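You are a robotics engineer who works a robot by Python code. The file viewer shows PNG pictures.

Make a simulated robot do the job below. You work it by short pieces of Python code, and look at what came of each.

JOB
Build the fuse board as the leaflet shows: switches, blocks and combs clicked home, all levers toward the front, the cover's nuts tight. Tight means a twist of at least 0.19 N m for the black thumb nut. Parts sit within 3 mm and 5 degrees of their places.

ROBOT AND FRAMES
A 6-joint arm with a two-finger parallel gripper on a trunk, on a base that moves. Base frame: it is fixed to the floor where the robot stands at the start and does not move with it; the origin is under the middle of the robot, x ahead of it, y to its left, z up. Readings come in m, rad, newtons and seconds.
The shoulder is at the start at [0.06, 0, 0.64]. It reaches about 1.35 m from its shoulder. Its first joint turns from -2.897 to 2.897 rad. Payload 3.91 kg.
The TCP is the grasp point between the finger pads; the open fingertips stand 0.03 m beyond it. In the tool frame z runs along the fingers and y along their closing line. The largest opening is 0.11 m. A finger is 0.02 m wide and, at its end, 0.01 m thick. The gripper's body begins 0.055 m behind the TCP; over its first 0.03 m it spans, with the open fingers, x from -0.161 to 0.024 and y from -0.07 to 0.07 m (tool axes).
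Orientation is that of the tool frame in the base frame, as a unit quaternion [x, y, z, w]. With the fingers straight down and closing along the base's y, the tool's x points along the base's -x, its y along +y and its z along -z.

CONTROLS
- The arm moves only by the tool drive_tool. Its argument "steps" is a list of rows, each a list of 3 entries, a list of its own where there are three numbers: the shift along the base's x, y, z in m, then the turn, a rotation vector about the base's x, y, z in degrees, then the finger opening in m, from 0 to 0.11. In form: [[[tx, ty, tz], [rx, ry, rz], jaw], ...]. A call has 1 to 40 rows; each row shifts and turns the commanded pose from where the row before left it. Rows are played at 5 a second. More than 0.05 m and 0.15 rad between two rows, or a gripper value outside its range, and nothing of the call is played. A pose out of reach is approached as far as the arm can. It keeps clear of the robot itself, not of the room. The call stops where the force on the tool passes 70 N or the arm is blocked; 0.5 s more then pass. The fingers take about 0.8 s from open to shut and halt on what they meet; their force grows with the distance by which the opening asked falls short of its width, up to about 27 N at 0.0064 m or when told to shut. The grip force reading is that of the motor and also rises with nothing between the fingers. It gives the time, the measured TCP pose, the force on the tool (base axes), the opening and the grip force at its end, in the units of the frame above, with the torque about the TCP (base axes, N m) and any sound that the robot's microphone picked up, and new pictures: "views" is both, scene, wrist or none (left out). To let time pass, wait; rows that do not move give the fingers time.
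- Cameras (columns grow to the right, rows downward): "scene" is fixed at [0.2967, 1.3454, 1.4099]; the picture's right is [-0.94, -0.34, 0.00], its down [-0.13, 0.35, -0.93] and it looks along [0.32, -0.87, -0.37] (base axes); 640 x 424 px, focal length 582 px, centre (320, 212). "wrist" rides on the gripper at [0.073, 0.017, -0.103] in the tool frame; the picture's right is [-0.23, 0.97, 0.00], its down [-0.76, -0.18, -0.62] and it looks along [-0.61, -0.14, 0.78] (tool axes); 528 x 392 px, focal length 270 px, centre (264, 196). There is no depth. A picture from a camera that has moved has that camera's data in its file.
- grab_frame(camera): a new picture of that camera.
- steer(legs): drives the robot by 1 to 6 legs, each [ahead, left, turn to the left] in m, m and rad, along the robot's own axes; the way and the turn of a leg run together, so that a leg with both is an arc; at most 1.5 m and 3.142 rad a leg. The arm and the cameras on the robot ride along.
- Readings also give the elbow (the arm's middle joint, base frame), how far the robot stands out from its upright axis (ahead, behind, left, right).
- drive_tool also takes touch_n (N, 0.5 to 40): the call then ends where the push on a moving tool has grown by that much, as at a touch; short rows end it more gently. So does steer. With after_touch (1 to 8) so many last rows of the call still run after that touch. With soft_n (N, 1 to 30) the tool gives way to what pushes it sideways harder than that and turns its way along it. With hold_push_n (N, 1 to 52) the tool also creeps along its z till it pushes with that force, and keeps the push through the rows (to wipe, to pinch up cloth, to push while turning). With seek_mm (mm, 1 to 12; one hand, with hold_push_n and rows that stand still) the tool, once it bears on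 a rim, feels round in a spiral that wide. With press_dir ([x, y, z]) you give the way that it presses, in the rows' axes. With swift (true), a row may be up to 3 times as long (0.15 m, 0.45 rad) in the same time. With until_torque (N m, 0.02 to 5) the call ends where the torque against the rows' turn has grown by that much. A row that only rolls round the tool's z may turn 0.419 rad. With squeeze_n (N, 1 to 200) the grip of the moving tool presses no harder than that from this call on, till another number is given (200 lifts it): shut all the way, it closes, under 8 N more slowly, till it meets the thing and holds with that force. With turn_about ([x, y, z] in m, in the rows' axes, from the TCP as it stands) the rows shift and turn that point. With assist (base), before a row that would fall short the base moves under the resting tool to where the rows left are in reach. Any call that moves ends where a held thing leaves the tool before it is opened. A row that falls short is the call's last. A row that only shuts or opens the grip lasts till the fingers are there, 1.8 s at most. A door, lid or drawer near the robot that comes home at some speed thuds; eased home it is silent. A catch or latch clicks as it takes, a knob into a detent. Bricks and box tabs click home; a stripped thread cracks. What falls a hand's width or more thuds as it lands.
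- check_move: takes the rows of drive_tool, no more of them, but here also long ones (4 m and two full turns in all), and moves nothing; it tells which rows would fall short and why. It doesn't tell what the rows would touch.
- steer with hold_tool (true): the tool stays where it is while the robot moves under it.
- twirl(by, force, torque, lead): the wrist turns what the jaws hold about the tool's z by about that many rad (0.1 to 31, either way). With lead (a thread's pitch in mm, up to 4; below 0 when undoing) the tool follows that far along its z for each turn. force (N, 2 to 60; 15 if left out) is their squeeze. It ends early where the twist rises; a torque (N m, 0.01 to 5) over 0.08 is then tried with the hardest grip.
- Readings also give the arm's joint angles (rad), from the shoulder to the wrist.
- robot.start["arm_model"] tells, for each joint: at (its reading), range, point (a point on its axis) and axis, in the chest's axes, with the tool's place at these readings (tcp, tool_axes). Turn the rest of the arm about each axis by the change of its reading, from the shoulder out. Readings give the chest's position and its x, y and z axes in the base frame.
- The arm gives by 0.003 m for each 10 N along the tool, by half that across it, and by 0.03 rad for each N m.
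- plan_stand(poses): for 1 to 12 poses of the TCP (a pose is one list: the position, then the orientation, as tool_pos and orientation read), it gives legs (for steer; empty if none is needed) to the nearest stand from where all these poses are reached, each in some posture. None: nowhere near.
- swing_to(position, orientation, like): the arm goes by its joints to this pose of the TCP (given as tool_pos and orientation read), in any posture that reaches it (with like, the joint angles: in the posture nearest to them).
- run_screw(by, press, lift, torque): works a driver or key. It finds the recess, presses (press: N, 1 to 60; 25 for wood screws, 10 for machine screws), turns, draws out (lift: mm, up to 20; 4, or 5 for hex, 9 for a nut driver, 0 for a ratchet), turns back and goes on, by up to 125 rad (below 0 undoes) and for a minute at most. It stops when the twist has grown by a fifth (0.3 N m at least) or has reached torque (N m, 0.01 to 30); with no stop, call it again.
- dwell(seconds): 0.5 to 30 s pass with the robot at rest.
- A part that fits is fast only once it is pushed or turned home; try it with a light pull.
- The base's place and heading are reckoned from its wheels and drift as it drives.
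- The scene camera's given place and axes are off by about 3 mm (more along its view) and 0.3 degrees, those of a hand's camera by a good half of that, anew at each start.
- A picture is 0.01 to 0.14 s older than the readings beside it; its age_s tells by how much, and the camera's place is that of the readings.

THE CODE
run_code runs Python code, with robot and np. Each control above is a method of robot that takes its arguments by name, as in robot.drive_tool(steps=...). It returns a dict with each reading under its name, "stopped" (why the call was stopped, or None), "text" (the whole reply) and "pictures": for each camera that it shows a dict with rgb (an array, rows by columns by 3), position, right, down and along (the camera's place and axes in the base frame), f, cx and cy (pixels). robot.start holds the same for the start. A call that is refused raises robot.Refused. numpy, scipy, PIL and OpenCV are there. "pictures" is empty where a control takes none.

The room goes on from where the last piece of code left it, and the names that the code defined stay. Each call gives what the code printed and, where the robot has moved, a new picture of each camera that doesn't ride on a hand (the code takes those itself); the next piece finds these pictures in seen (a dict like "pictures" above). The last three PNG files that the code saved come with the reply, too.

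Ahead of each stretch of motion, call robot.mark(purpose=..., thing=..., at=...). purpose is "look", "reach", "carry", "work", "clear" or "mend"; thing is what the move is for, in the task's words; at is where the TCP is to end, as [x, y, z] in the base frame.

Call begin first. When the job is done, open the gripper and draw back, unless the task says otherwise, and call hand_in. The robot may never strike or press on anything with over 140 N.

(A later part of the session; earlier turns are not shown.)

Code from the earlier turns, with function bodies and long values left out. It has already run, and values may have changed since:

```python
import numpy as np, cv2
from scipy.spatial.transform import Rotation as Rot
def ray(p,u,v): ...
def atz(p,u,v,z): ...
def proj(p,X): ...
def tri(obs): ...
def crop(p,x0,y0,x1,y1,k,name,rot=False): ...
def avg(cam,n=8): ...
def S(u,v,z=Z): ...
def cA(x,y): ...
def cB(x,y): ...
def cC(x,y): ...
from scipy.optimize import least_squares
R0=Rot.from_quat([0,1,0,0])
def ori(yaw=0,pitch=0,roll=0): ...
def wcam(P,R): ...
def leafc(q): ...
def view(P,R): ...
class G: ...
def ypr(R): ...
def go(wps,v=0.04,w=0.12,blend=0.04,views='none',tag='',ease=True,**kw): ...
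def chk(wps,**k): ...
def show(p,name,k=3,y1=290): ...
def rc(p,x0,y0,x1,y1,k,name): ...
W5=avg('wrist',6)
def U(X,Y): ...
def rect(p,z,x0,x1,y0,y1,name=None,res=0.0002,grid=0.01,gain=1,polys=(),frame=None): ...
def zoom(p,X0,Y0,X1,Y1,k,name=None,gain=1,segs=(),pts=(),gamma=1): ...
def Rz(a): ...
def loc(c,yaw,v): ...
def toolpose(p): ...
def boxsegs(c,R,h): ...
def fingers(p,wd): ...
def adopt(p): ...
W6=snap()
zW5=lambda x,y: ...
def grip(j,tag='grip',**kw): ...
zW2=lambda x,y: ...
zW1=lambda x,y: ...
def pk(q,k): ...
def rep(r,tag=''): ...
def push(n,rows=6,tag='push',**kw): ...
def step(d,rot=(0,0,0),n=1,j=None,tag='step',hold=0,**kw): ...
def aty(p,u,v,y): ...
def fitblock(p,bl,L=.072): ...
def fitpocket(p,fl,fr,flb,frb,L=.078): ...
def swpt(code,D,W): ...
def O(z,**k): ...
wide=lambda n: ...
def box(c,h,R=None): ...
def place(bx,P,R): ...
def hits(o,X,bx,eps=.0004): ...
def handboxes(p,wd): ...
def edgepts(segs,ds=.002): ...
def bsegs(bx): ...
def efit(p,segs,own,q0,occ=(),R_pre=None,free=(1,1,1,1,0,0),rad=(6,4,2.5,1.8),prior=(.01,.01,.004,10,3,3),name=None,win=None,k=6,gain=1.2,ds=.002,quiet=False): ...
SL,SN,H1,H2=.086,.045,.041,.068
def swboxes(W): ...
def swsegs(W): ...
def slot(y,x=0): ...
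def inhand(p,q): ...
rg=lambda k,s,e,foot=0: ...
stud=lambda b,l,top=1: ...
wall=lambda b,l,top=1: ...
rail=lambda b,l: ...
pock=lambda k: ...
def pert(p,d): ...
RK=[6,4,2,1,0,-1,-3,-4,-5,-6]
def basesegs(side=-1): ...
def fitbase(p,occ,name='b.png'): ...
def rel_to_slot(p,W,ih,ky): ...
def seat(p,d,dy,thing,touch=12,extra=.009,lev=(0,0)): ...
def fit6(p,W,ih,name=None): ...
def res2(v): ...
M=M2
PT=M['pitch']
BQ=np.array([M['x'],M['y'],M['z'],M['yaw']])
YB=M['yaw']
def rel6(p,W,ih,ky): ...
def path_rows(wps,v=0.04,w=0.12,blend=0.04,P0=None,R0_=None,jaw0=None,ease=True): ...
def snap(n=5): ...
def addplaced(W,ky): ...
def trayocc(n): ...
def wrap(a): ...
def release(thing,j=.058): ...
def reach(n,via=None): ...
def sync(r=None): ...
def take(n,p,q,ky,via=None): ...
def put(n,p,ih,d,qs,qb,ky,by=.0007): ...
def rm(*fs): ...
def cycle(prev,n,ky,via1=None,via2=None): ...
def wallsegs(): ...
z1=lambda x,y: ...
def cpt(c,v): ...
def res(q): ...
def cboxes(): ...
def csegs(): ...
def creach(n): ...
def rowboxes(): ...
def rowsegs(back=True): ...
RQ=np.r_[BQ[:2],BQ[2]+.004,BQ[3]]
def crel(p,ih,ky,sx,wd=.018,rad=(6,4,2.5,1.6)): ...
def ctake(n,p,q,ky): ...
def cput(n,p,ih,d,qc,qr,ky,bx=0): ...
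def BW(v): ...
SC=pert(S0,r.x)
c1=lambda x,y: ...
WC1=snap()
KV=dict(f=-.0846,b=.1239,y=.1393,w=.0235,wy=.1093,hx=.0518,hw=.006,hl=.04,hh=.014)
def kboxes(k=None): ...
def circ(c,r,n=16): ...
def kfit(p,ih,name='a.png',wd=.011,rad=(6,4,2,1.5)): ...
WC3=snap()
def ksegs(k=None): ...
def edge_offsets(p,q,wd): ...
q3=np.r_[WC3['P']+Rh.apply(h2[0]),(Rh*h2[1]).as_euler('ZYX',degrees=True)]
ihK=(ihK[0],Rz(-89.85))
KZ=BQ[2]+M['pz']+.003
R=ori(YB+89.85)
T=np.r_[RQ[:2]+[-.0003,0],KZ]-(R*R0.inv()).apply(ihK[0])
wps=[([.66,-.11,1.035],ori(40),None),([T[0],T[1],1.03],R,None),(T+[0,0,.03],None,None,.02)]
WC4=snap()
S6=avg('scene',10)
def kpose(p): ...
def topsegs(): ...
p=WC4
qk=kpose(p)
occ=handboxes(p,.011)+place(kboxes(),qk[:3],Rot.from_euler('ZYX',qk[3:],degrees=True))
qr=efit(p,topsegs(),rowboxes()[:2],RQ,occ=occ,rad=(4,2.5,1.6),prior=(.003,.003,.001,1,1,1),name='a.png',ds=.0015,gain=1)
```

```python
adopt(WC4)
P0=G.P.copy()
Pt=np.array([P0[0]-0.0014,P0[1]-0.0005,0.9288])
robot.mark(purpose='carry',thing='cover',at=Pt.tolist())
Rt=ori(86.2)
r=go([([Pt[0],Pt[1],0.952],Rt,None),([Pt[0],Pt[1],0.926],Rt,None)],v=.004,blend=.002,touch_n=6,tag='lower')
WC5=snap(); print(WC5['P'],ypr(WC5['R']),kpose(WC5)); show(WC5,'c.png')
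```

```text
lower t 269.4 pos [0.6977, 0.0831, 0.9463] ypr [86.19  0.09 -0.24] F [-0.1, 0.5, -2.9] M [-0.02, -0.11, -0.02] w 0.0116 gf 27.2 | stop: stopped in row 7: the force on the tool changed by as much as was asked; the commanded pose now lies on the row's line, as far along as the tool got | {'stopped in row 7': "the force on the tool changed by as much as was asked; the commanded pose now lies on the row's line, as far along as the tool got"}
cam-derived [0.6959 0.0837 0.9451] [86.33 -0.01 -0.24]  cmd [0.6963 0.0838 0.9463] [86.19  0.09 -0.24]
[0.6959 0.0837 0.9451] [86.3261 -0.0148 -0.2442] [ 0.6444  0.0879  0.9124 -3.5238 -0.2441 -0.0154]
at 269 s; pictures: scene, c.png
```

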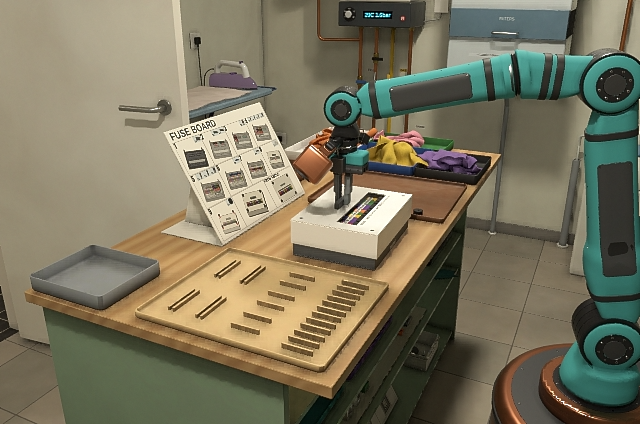

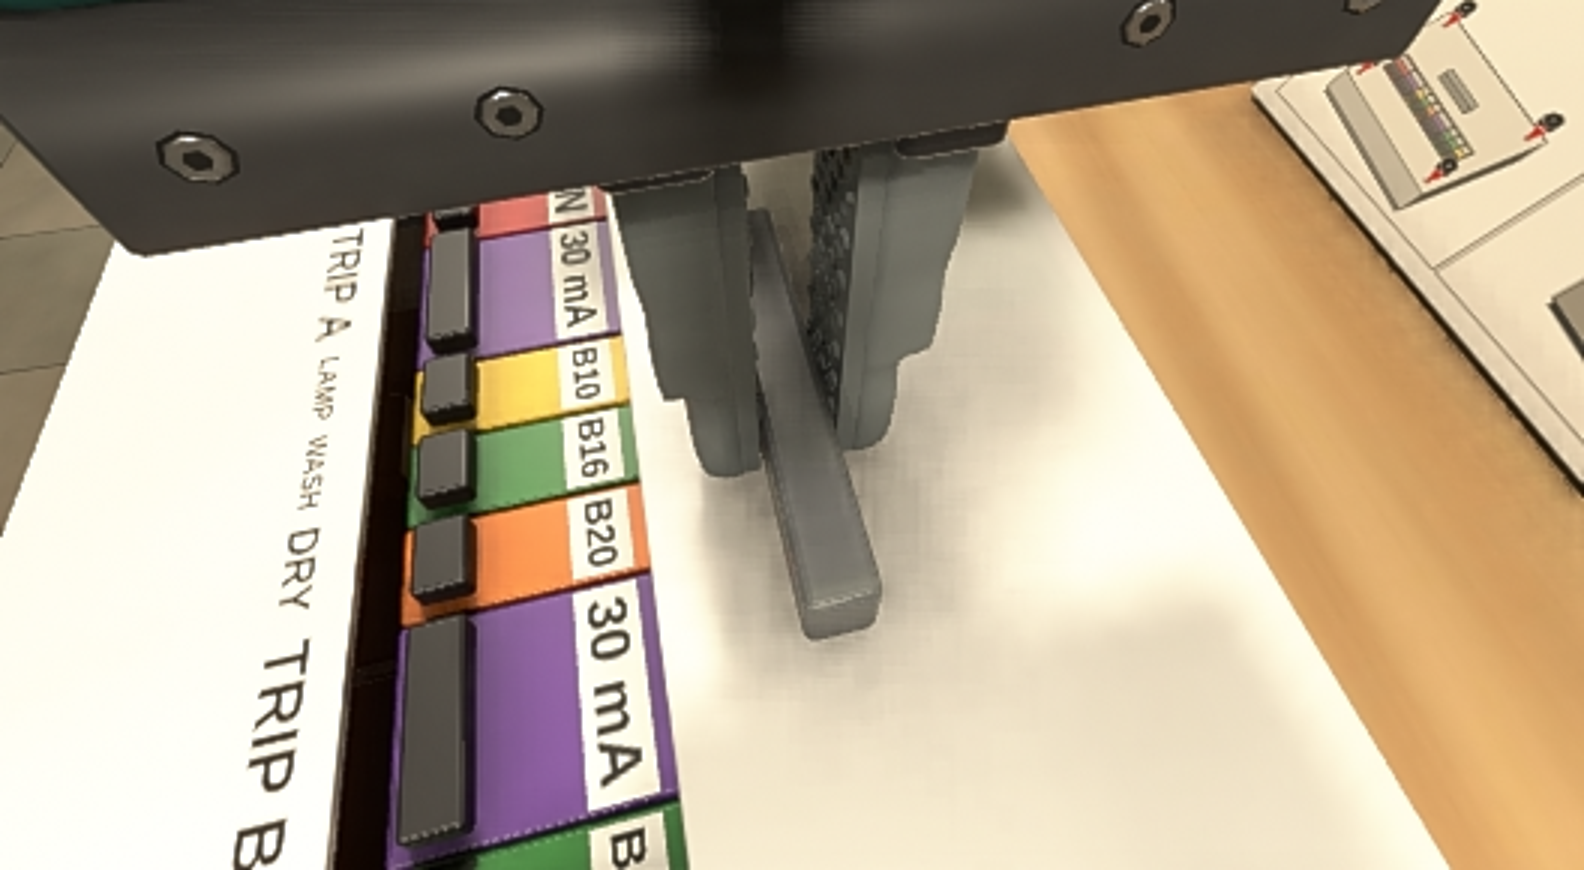

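```python
def rel(p,name=None):
    qk=kpose(p); Rk=Rot.from_euler('ZYX',qk[3:6],degrees=True)
    occ=handboxes(p,.0116)+list(place(kboxes(),qk[:3],Rk))
    q0=np.array([qk[0]+.0005,qk[1],RQ[2],RQ[3]])
    qr=efit(p,topsegs(),rowboxes(),q0,occ=occ,free=(1,1,1,1,0,0),rad=(4,3,2,1.5),prior=(.01,.01,.001,5,1,1),name=name)
    print('qk',qk,'qr',qr,'d',(qr-qk)[[0,1,3]]); return qk,qr
for p in (WC4,WC5): rel(p,'d.png')
edge_offsets(WC5,kpose(WC5),.0116)
print(G.last['text'])
ps=avg('scene',8); crop(ps,280,170,425,280,9,'e.png')
```

```text
fit [ 0.6463  0.0884  0.83   -3.7237  0.      0.    ] n 287 / 287 med 0.22
qk [ 0.6476  0.0893  0.9274 -3.6009 -0.2282 -0.0107] qr [ 0.6463  0.0884  0.83   -3.7237  0.      0.    ] d [-0.0013 -0.0009 -0.1228]
fit [ 0.6447  0.0878  0.8301 -3.6956  0.      0.    ] n 264 / 264 med 0.21
qk [ 0.6444  0.0879  0.9124 -3.5238 -0.2441 -0.0154] qr [ 0.6447  0.0878  0.8301 -3.6956  0.      0.    ] d [ 0.0003 -0.0001 -0.1718]
[('f', np.float64(0.24), np.float64(-0.26)), ('wf', np.float64(-1.38), np.float64(0.2)), ('wb', np.float64(0.0), np.float64(-0.15)), ('b', np.float64(0.08), np.float64(0.02))]
clock: 269.4
tool_pos: [0.6977, 0.0831, 0.9463]
orientation: [-0.683, 0.73, -0.001, 0.002]
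force: [-0.1, 0.5, -2.9]
moment: [-0.02, -0.11, -0.02]
grip_width: 0.0116
finger_force: 27.2
joint angles: [-0.129, 0.082, 0.0, 1.709, 0.0, 1.346, -1.375]
elbow: [0.1544, 0.0126, 1.227]
joints allow a turn about the tool's z of: [4.363, -1.571]
robot x, y, heading: [-0.0006, 0.0013, 0.0]
stands out: [0.778, 0.305, 0.305, 0.305]
chest position: [0.0632, 0.0006, 0.6389]
chest axes: [[1.0, 0.0, -0.0035], [0.0, 1.0, -0.0004], [0.0035, 0.0004, 1.0]]
stopped in row 7: the force on the tool changed by as much as was asked; the commanded pose now lies on the row's line, as far along as the tool got
at 269 s; pictures: d.png, e.png
```

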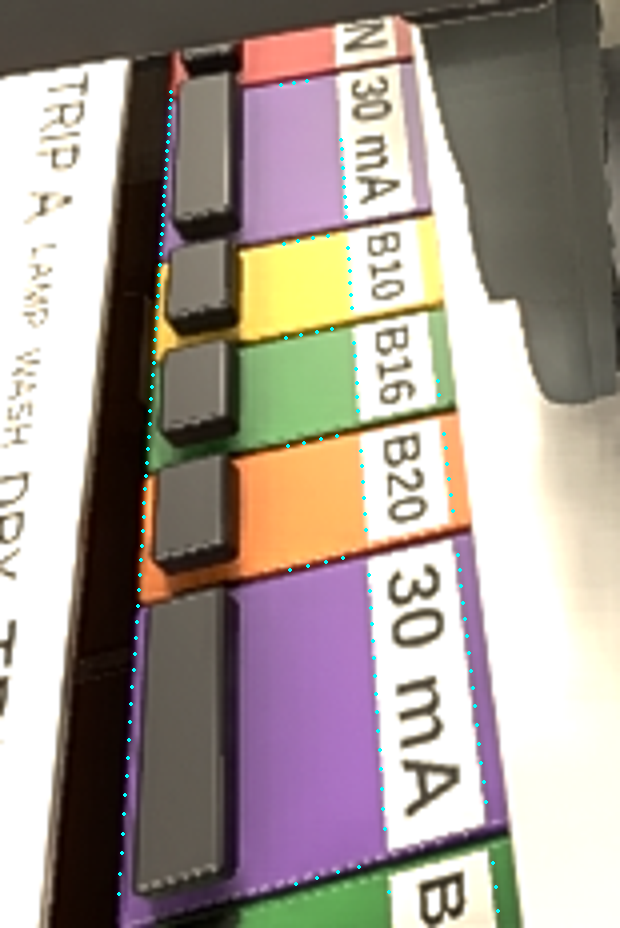

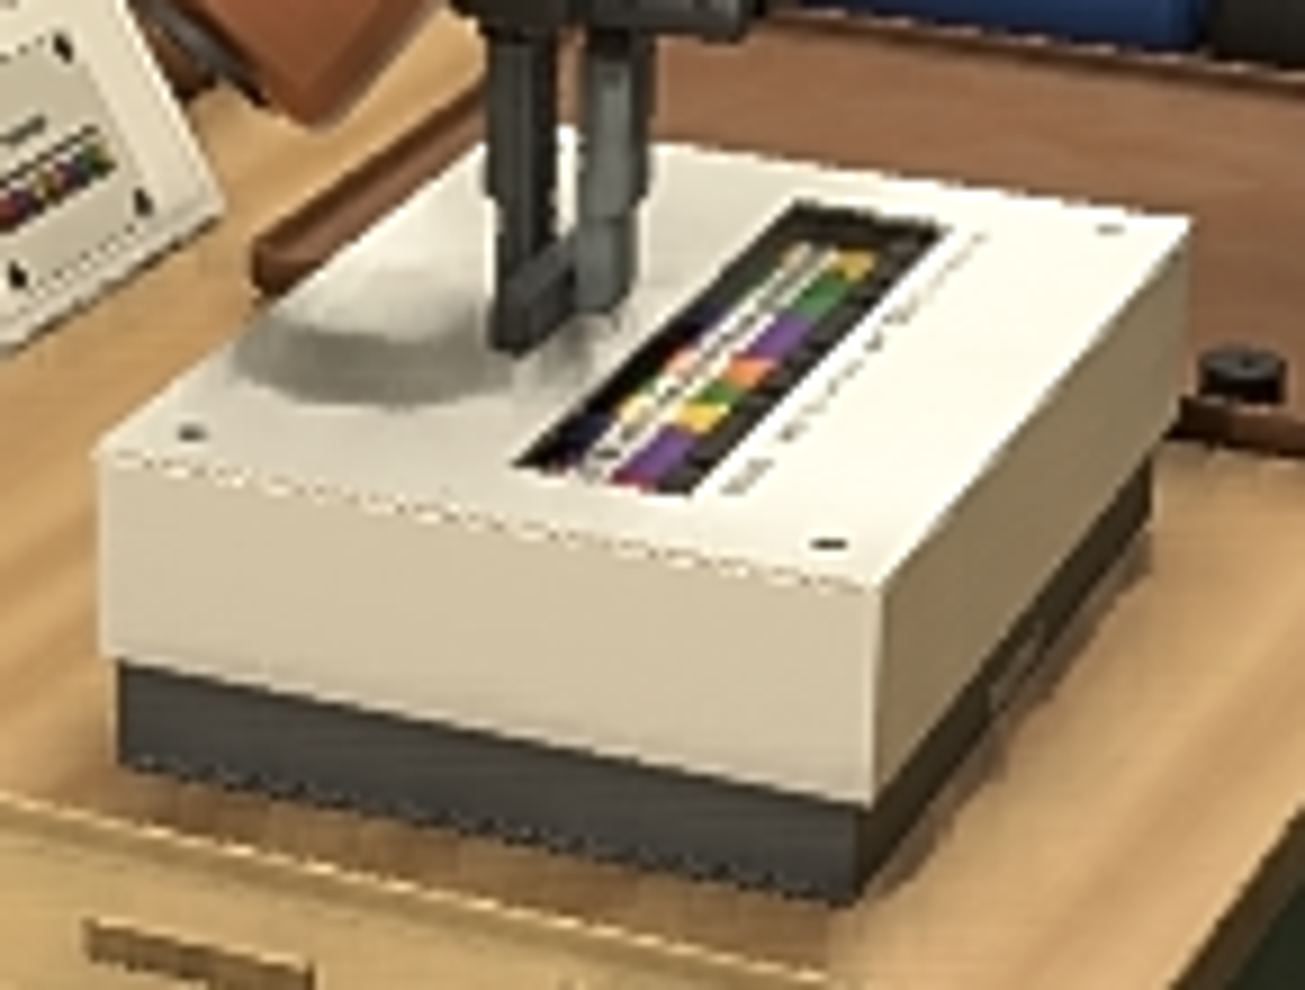

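```python
r=robot.dwell(seconds=0.6); rep(r)
edge_offsets(WC4,kpose(WC4),.0116)
```

```text
t 270.1 pos [0.6978, 0.0832, 0.9459] ypr [86.19  0.09 -0.24] F [-0.5, -0.4, -3.3] M [-0.01, -0.08, 0.02] w 0.0116 gf 26.7 | stop: None | {'mean force': [-0.24, 0.01, -3.17]}
[('f', np.float64(-0.05), np.float64(-0.02)), ('wf', np.float64(-1.43), np.float64(0.04)), ('wb', np.float64(0.02), np.float64(-0.2)), ('b', np.float64(-0.05), np.float64(-0.18))]
at 270 s; pictures: scene
```

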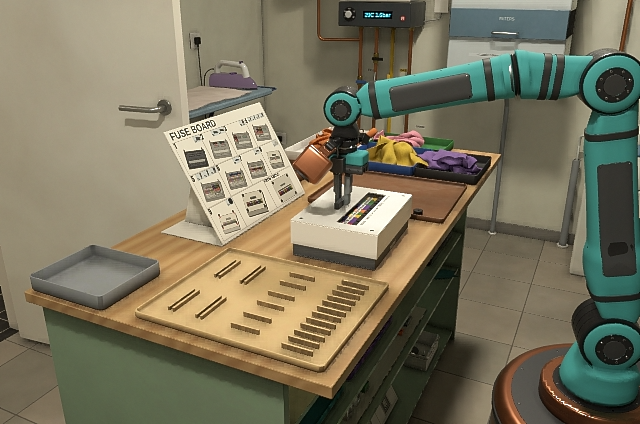

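```python
r=step([.0003,.0004,-.002],rot=(0,0,-.08),n=2,hold=2,tag='ease')
```

```text
ease t 271.2 pos [0.6992, 0.083, 0.9419] ypr [86.35  0.31  0.33] F [0.8, -0.4, -3.3] M [0.0, -0.11, 0.05] w 0.0116 gf 27.5 | stop: None | {'mean force': [0.48, 0.25, -2.99]}
at 271 s; pictures: scene
```

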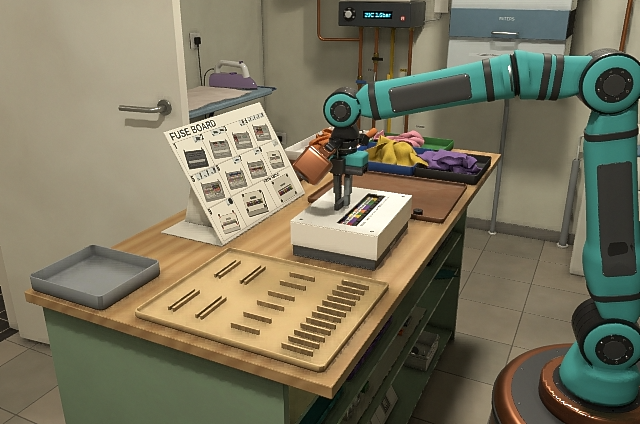

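```python
WC6=snap(); rel(WC6,'d.png'); edge_offsets(WC6,kpose(WC6),.0116); show(WC6,'c.png')
```

```text
cam-derived [0.6978 0.0852 0.9416] [86.35  0.16  0.28]  cmd [0.6978 0.0837 0.9419] [86.35  0.31  0.33]
fit [ 0.6462  0.0886  0.83   -3.6482  0.      0.    ] n 265 / 265 med 0.2
qk [ 0.6461  0.0895  0.9095 -3.5015  0.2816  0.1647] qr [ 0.6462  0.0886  0.83   -3.6482  0.      0.    ] d [ 0.0001 -0.0009 -0.1467]
[('f', np.float64(0.3), np.float64(-0.21)), ('wf', np.float64(-1.46), np.float64(0.25)), ('wb', np.float64(0.05), np.float64(-0.21)), ('b', np.float64(0.08), np.float64(0.03))]
at 271 s; pictures: d.png, c.png
```

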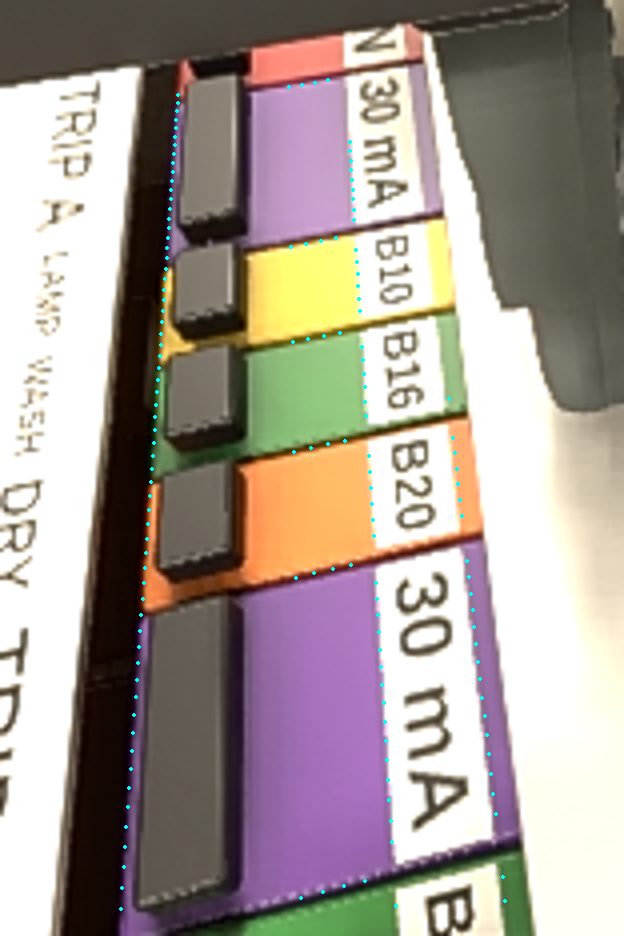

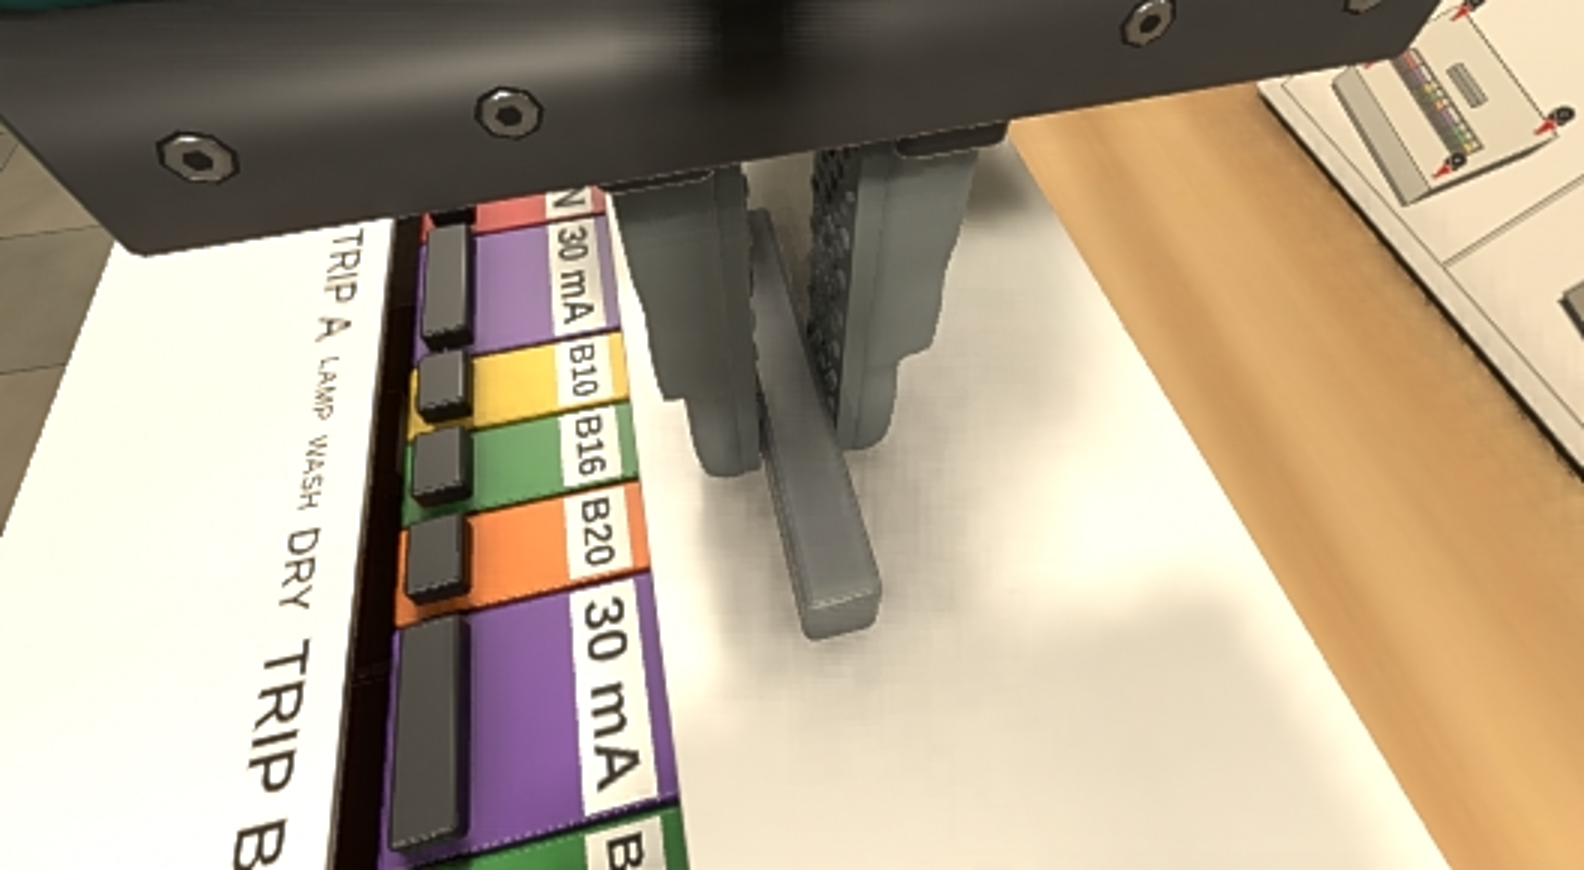

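```python
sync()
P0=G.P.copy()
r=go([([P0[0],P0[1]-.0003,0.926],None,None)],v=.003,blend=.002,touch_n=9,tag='seat')
r=robot.dwell(seconds=.5); rep(r)
WC7=snap(); rel(WC7); show(WC7,'c.png')
```

```text
seat t 272.7 pos [0.6982, 0.0833, 0.9282] ypr [86.43  0.15  0.49] F [1.0, 0.3, 0.8] M [0.02, -0.06, 0.05] w 0.0116 gf 27.6 | stop: None | {}
 t 273.2 pos [0.6982, 0.0833, 0.9282] ypr [86.43  0.15  0.49] F [-0.3, 0.1, 3.3] M [-0.1, -0.05, 0.0] w 0.0116 gf 27.1 | stop: None | {'mean force': [1.04, 0.12, 2.14]}
cam-derived [0.6964 0.084  0.9288] [86.41  0.24  0.48]  cmd [0.6978 0.0834 0.926 ] [86.35  0.31  0.33]
fit [ 0.6442  0.0874  0.8327 -3.6062  0.      0.    ] n 217 / 239 med 0.15
qk [ 0.6445  0.0883  0.8968 -3.4349  0.4769  0.2383] qr [ 0.6442  0.0874  0.8327 -3.6062  0.      0.    ] d [-0.0004 -0.0008 -0.1713]
at 273 s; pictures: scene, c.png
```

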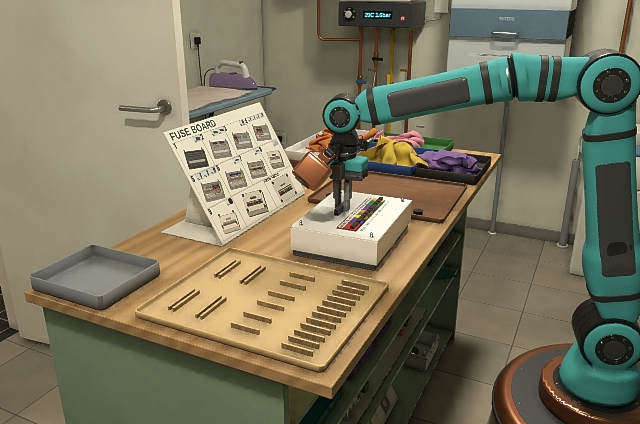

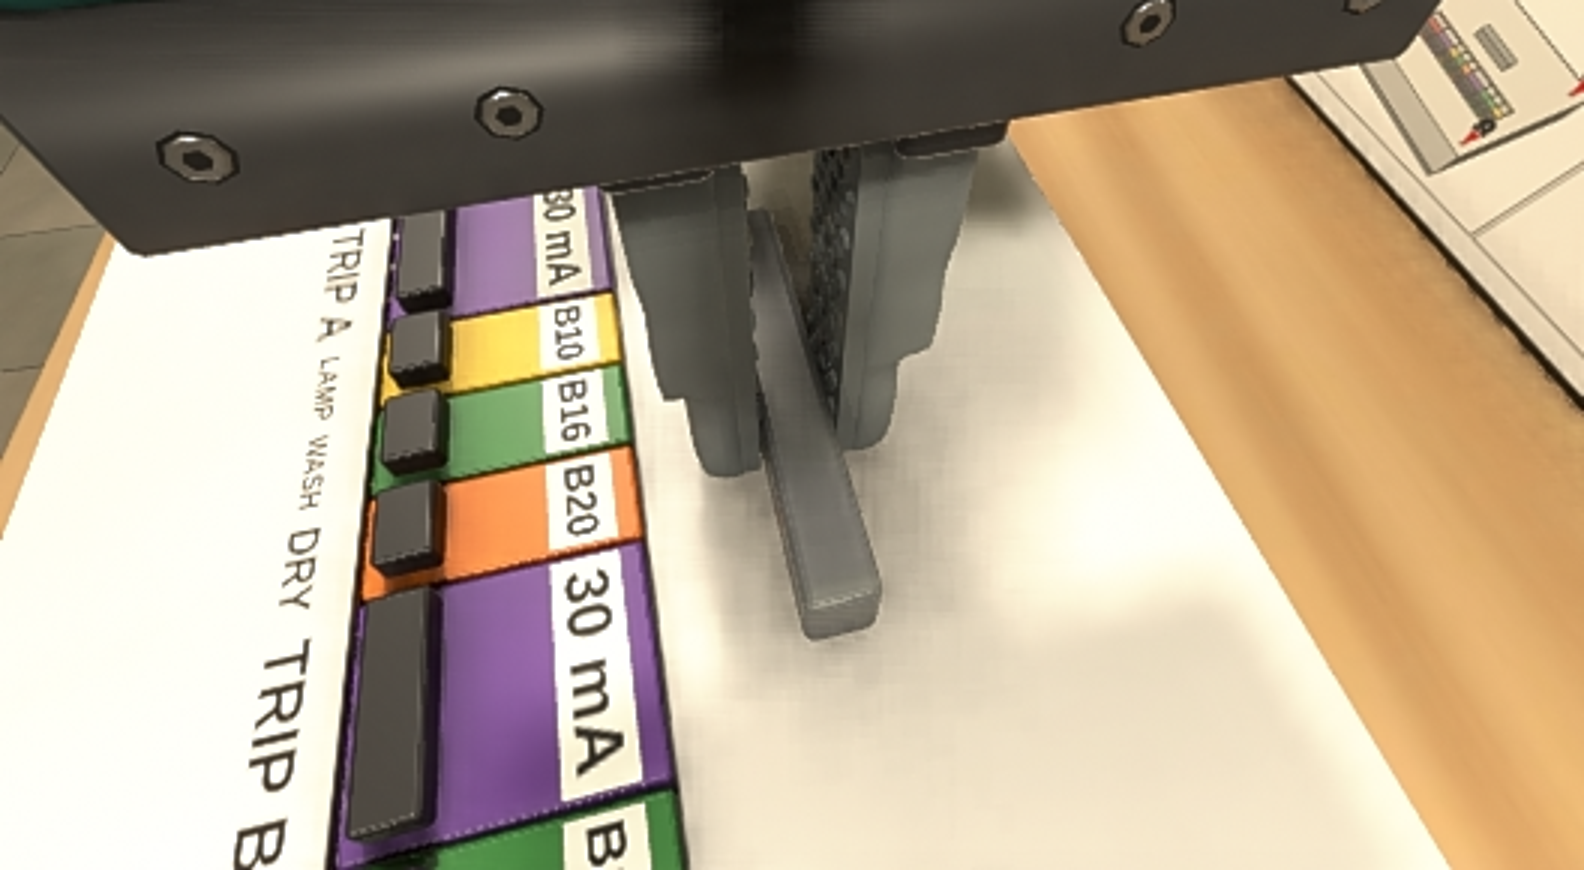

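```python
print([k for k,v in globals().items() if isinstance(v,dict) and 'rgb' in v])
for n in ('WC1','W5','W6'):
    p=globals()[n]; print(n,p['P'],ypr(p['R']))
rect(WC1,0.836,0.5,0.88,-0.25,-0.02,'c.png',res=.0004,grid=.02,gain=1.3)
rect(W5,0.836,0.5,0.88,-0.25,-0.02,'d.png',res=.0004,grid=.02,gain=1.3)
rect(W6,0.836,0.5,0.88,-0.25,-0.02,'e.png',res=.0004,grid=.02,gain=1.3)
```

```text
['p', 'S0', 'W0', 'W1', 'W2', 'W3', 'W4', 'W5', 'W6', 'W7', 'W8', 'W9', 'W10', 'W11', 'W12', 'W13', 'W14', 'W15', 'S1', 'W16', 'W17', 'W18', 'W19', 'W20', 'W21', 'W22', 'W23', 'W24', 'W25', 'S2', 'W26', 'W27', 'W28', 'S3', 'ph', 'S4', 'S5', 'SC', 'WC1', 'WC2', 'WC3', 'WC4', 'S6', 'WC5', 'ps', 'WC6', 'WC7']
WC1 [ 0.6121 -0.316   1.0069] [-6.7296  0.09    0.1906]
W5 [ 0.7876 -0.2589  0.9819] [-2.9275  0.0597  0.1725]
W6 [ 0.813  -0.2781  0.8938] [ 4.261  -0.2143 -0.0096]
at 273 s; pictures: c.png, d.png, e.png
```

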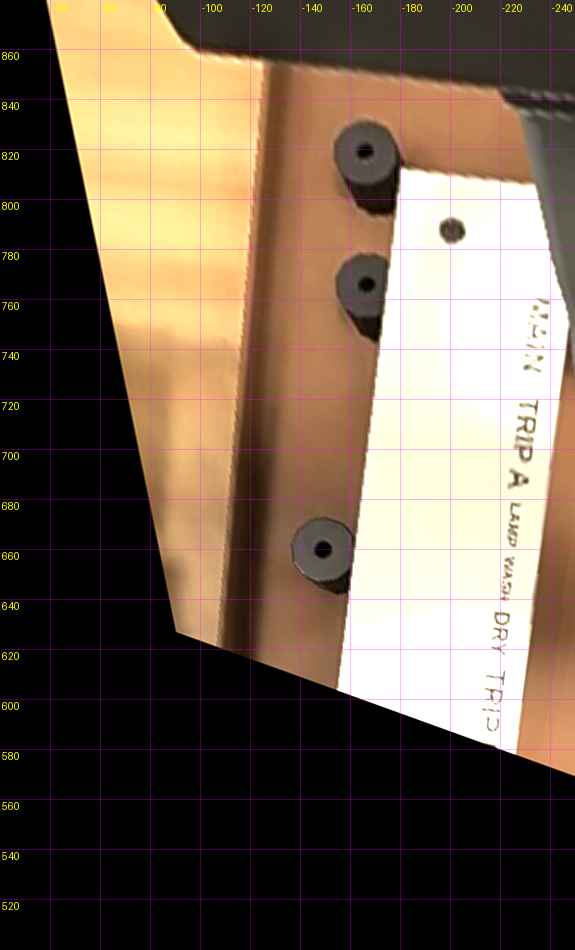

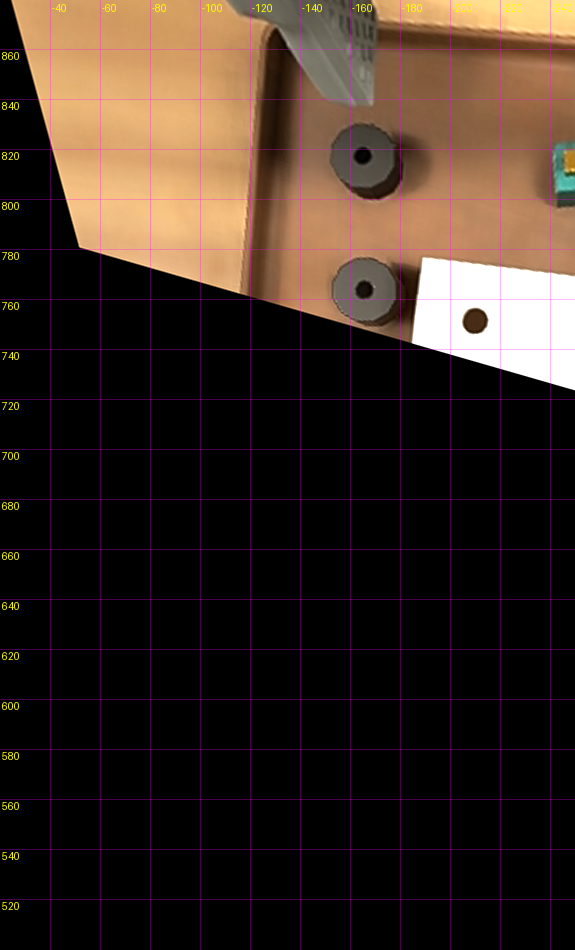

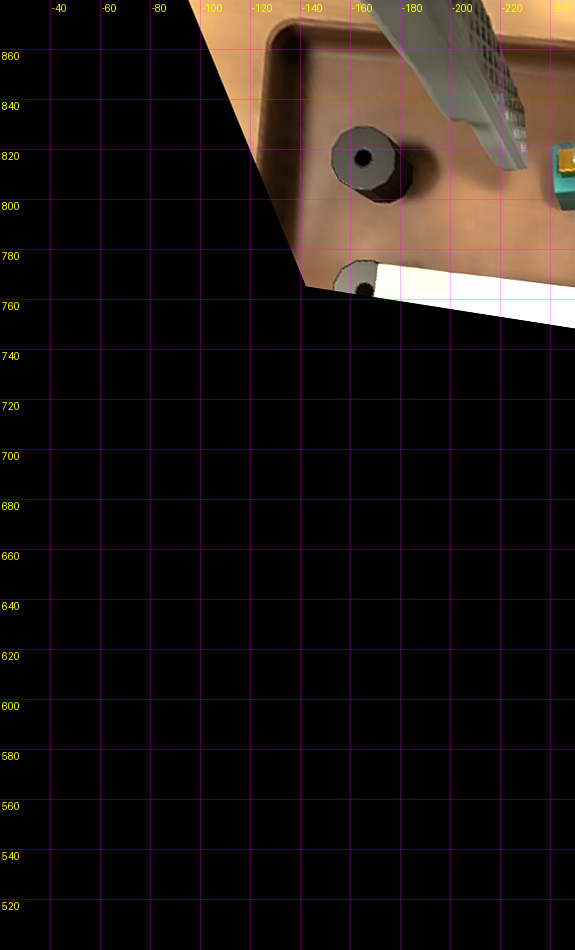

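```python
def XY(p,w):
    uv=proj(p,np.array(w)); return (528-uv[0])*3,(290-uv[1])*3
X,Y=XY(W6,[.8165,-.165,.832]); print(X,Y)
zoom(W6,X-120,Y-120,X+120,Y+120,12,'c.png',gain=1.6)
ps=avg('scene',8); crop(ps,280,170,440,280,8,'e.png')
```

```text
243.2355731809168 548.5070859115755
at 273 s; pictures: c.png, e.png
```

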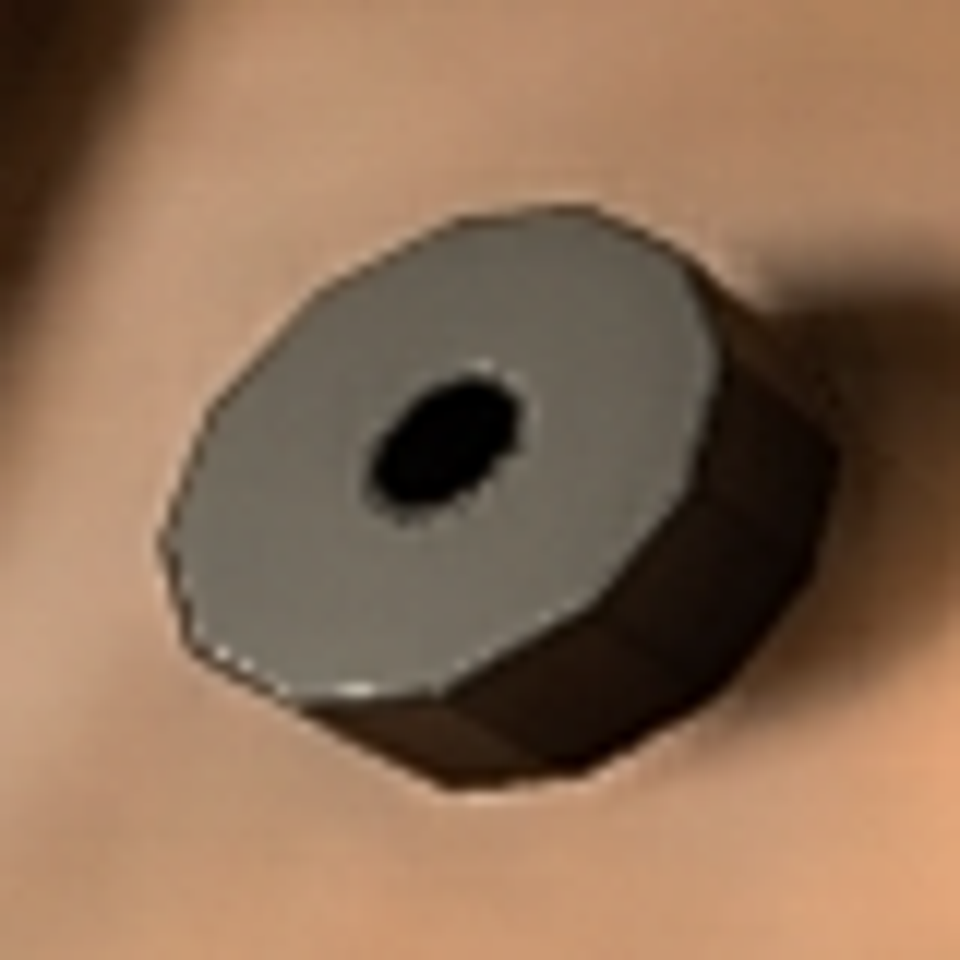

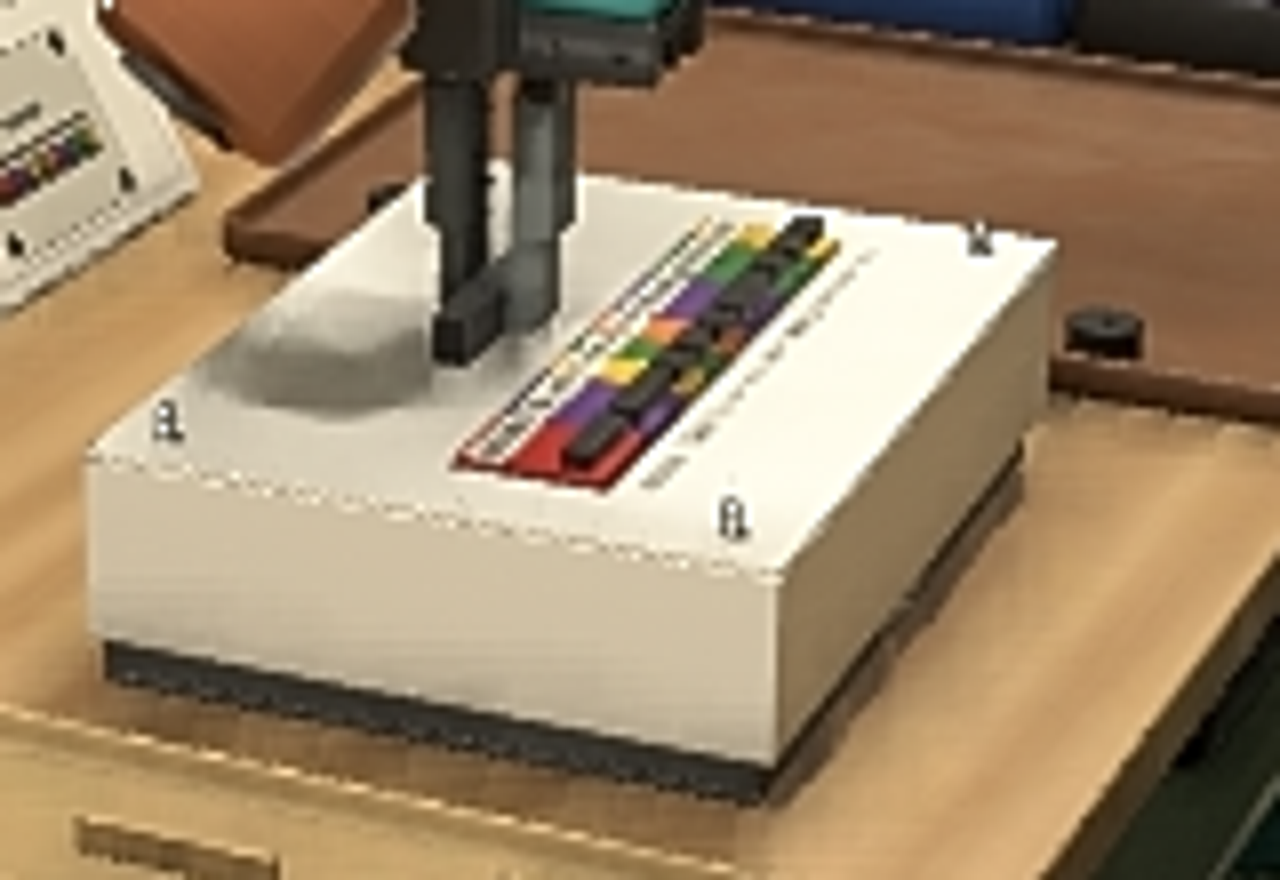

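```python
f_=zoom(W6,X-120,Y-120,X+120,Y+120,12,'c.png',gain=1.6)
tv=[(160,545),(192,648),(300,705),(445,693),(595,603),(688,490),(720,360),(688,260),(588,205),(458,216),(322,290),(212,410)]
bv=[(450,790),(585,773),(720,688),(812,578),(838,460)]
hc=(445,442)
# nut1 hole centre from three views
def holec(p,w,r=.005):
    I=np.array(rect(p,w[2],w[0]-r,w[0]+r,w[1]-r,w[1]+r,None,res=.0001,grid=0)).astype(float).mean(-1)
    t=(np.percentile(I,5)+np.percentile(I,80))/2; m=I<t; ii,jj=np.nonzero(m)
    c=np.array([w[0]+r-(ii.mean()+.5)*1e-4,w[1]+r-(jj.mean()+.5)*1e-4,w[2]]); return c,2*np.sqrt(m.sum()/np.pi)*1e-4
obs=[]
for p,w in ((W6,[.8165,-.165,.836]),(W5,[.817,-.165,.836]),(WC1,[.819,-.166,.836])):
    c,d=holec(p,w); print(c,d); obs.append((p,*proj(p,c)))
print(tri(obs))
def rs(v):
    x,y,z,a,R_,H=v; out=[]
    def vert(k,zz): return [x+R_*np.cos(a+k*np.pi/6),y+R_*np.sin(a+k*np.pi/6),zz]
    V=proj(W6,np.array([vert(k,z) for k in range(12)])); B=proj(W6,np.array([vert(k,z-H) for k in range(12)]))
    for t in tv:
        u=np.array(f_(*t)); d=V-u; out+=list(d[np.linalg.norm(d,axis=1).argmin()])
    for t in bv:
        u=np.array(f_(*t)); d=B-u; out+=list(d[np.linalg.norm(d,axis=1).argmin()])
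    out.append((z-H-.824)*1e4)
    return out
best=min((least_squares(rs,[.8165,-.165,.837,a0,.013,.013],x_scale=[.001,.001,.001,.1,.001,.001]) for a0 in (0,.13,.26,.39)),key=lambda r:r.cost)
print(best.x,best.cost,np.degrees(best.x[3]))
```

```text
[ 0.8167 -0.1653  0.836 ] 0.006786241546914672
[ 0.8177 -0.1651  0.836 ] 0.006840435166640879
[ 0.8194 -0.1661  0.836 ] 0.005987856509615289
(array([ 0.816 , -0.1669,  0.839 ]), [0.0006779607956070189, 0.000857419915818504, 0.0006898838132254512])
[ 0.8158 -0.1665  0.8376  0.2211  0.0129  0.0136] 1.6259818453437227 12.667721654535947
at 273 s; pictures: c.png
```

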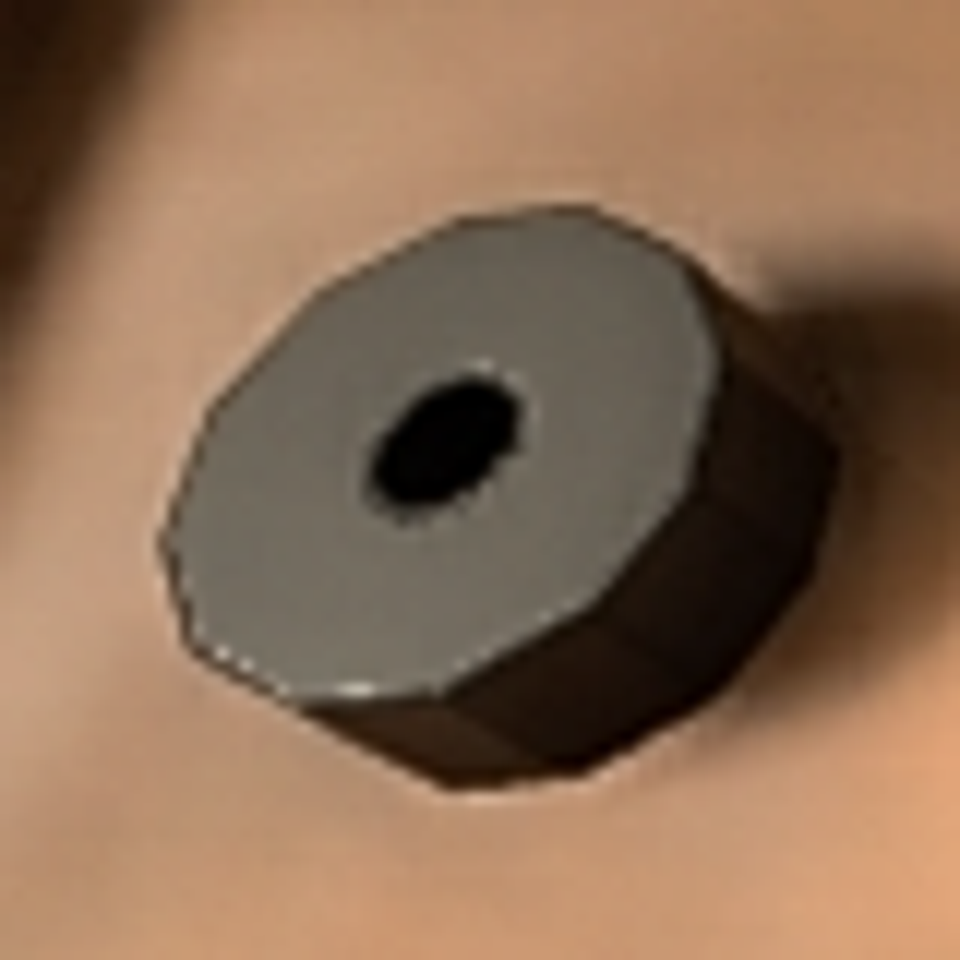

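```python
NR,NH,NHOLE=0.0129,0.0138,0.0033
def nsegs(R_=None,H=None,hole=True,bottom=True):
    R_=R_ or NR; H=H or NH
    V=[np.array([R_*np.cos(np.radians(15+30*k)),R_*np.sin(np.radians(15+30*k)),0]) for k in range(13)]; up=np.array([0,0,H]); s=[]
    for k in range(12):
        s.append(np.array([V[k]+up,V[k+1]+up]))
        if bottom: s.append(np.array([V[k],V[k+1]]))
    if hole: s+=circ([0,0,H],NHOLE*1.02,6)
    return s
def nboxes():
    a=NR*np.cos(np.radians(15)); b=NR*np.sin(np.radians(15))
    return [box([0,0,NH/2],[a+.0003,b+.0004,NH/2+.0002],Rot.from_euler('z',30*k,degrees=True)) for k in range(6)]
def nfit(p,xy,z=.824,wd=None,name=None,free=(1,1,0,1,0,0),bottom=True,rad=(5,3,2,1.5),occ=None,angs=(-10,0,10)):
    occ=occ if occ is not None else (handboxes(p,wd) if wd else [])
    out=[]
    for a in angs:
        out.append(efit(p,nsegs(hole=False,bottom=bottom),nboxes(),[xy[0],xy[1],z,a],occ=occ,free=free,rad=rad,prior=(.01,.01,.002,40,3,3),ds=.001,name=name))
    return out
nfit(W6,(.8158,-.1665),name='c.png');
nfit(W5,(.7625,-.166),name='d.png');
nfit(WC1,(.659,-.150),name='e.png');
print(SC.keys())
u,v=280+1105/8,170+321/8
print(atz(SC,u,v,.838))
```

```text
fit [ 0.8157 -0.1664  0.824  -3.3773  0.      0.    ] n 66 / 68 med 0.19
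fit [ 0.8158 -0.1664  0.824  -2.2236  0.      0.    ] n 69 / 72 med 0.21
fit [ 0.8157 -0.1664  0.824   2.6995  0.      0.    ] n 67 / 72 med 0.3
fit [ 0.7639 -0.1665  0.824  -7.3445  0.      0.    ] n 63 / 64 med 0.44
fit [ 0.7639 -0.1663  0.824  -0.2859  0.      0.    ] n 67 / 67 med 0.37
fit [ 0.7636 -0.1661  0.824   9.0868  0.      0.    ] n 66 / 66 med 0.52
fit [ 0.6596 -0.1502  0.824  -7.6967  0.      0.    ] n 52 / 69 med 0.22
fit [ 0.6596 -0.1503  0.824   1.7421  0.      0.    ] n 54 / 72 med 0.21
fit [ 0.6595 -0.1503  0.824   9.435   0.      0.    ] n 56 / 72 med 0.18
dict_keys(['position', 'right', 'down', 'along', 'f', 'cx', 'cy', 'age_s', 'rgb'])
[ 0.5501 -0.1355  0.838 ]
at 273 s; pictures: c.png, d.png, e.png
```

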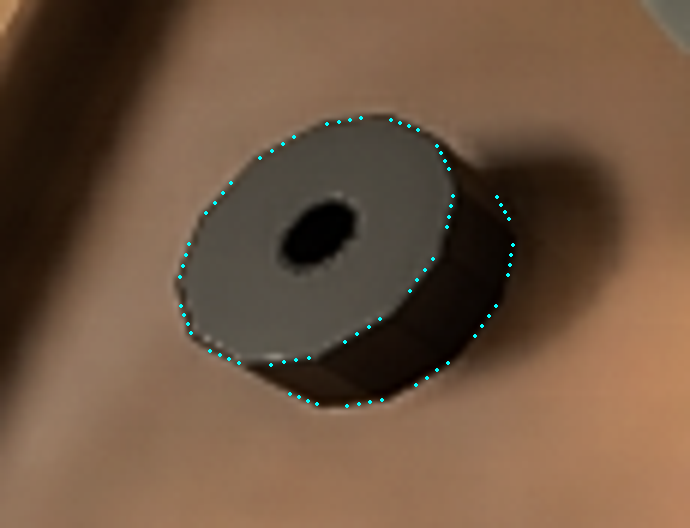

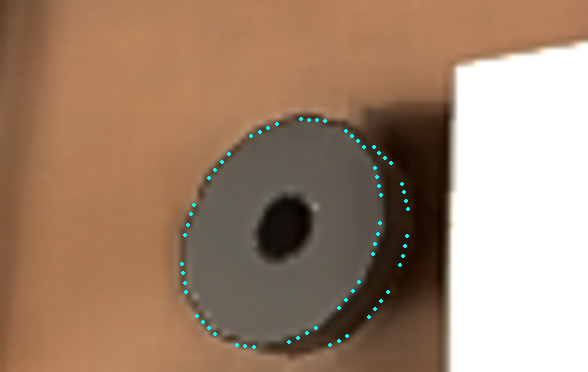

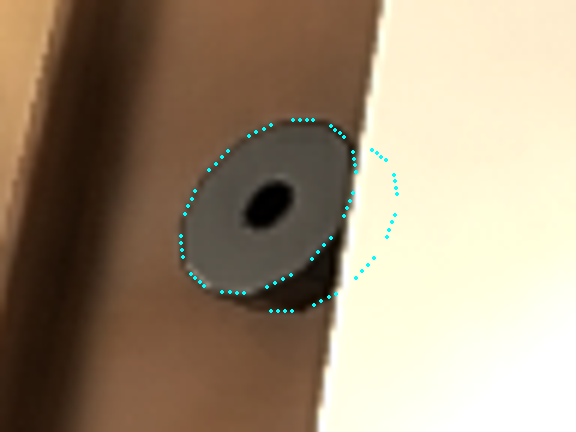

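```python
NUT={1:(0.8158,-0.1664),2:(0.7635,-0.1663),3:(0.6596,-0.1503),4:(0.550,-0.1355)}
release('cover',.023)
P0=G.P.copy()
n=NUT[3]
robot.mark(purpose='reach',thing='black thumb nut',at=[n[0],n[1],.857])
wps=[([P0[0],P0[1],.962],ori(86),.026,.02),([.685,-.04,.975],ori(20),.038),([n[0],n[1],.945],ori(-35),.038),([n[0],n[1],.892],ori(-45),.038,.025)]
print(chk(wps))
r=go(wps,v=.04,w=.14,blend=.04)
WN1=snap(); show(WN1,'c.png')
```

```text
open t 274.2 pos [0.6983, 0.0832, 0.928] ypr [86.43  0.15  0.49] F [0.9, 0.2, 0.2] M [-0.04, 0.0, 0.0] w 0.0226 gf 0.2 | stop: None | {'mean force': [-0.13, -0.21, -0.76]}
23 every row is in reach
None
 t 279.7 pos [0.66, -0.1507, 0.8907] ypr [-45.18  -0.4   -0.54] F [-0.1, 0.0, -0.2] M [-0.04, 0.01, 0.01] w 0.0375 gf 0.0 | stop: None | {}
cam-derived [ 0.6587 -0.1511  0.8905] [-45.07  -0.36  -0.58]  cmd [ 0.6596 -0.1503  0.892 ] [-45.  -0.   0.]
at 280 s; pictures: scene, c.png
```

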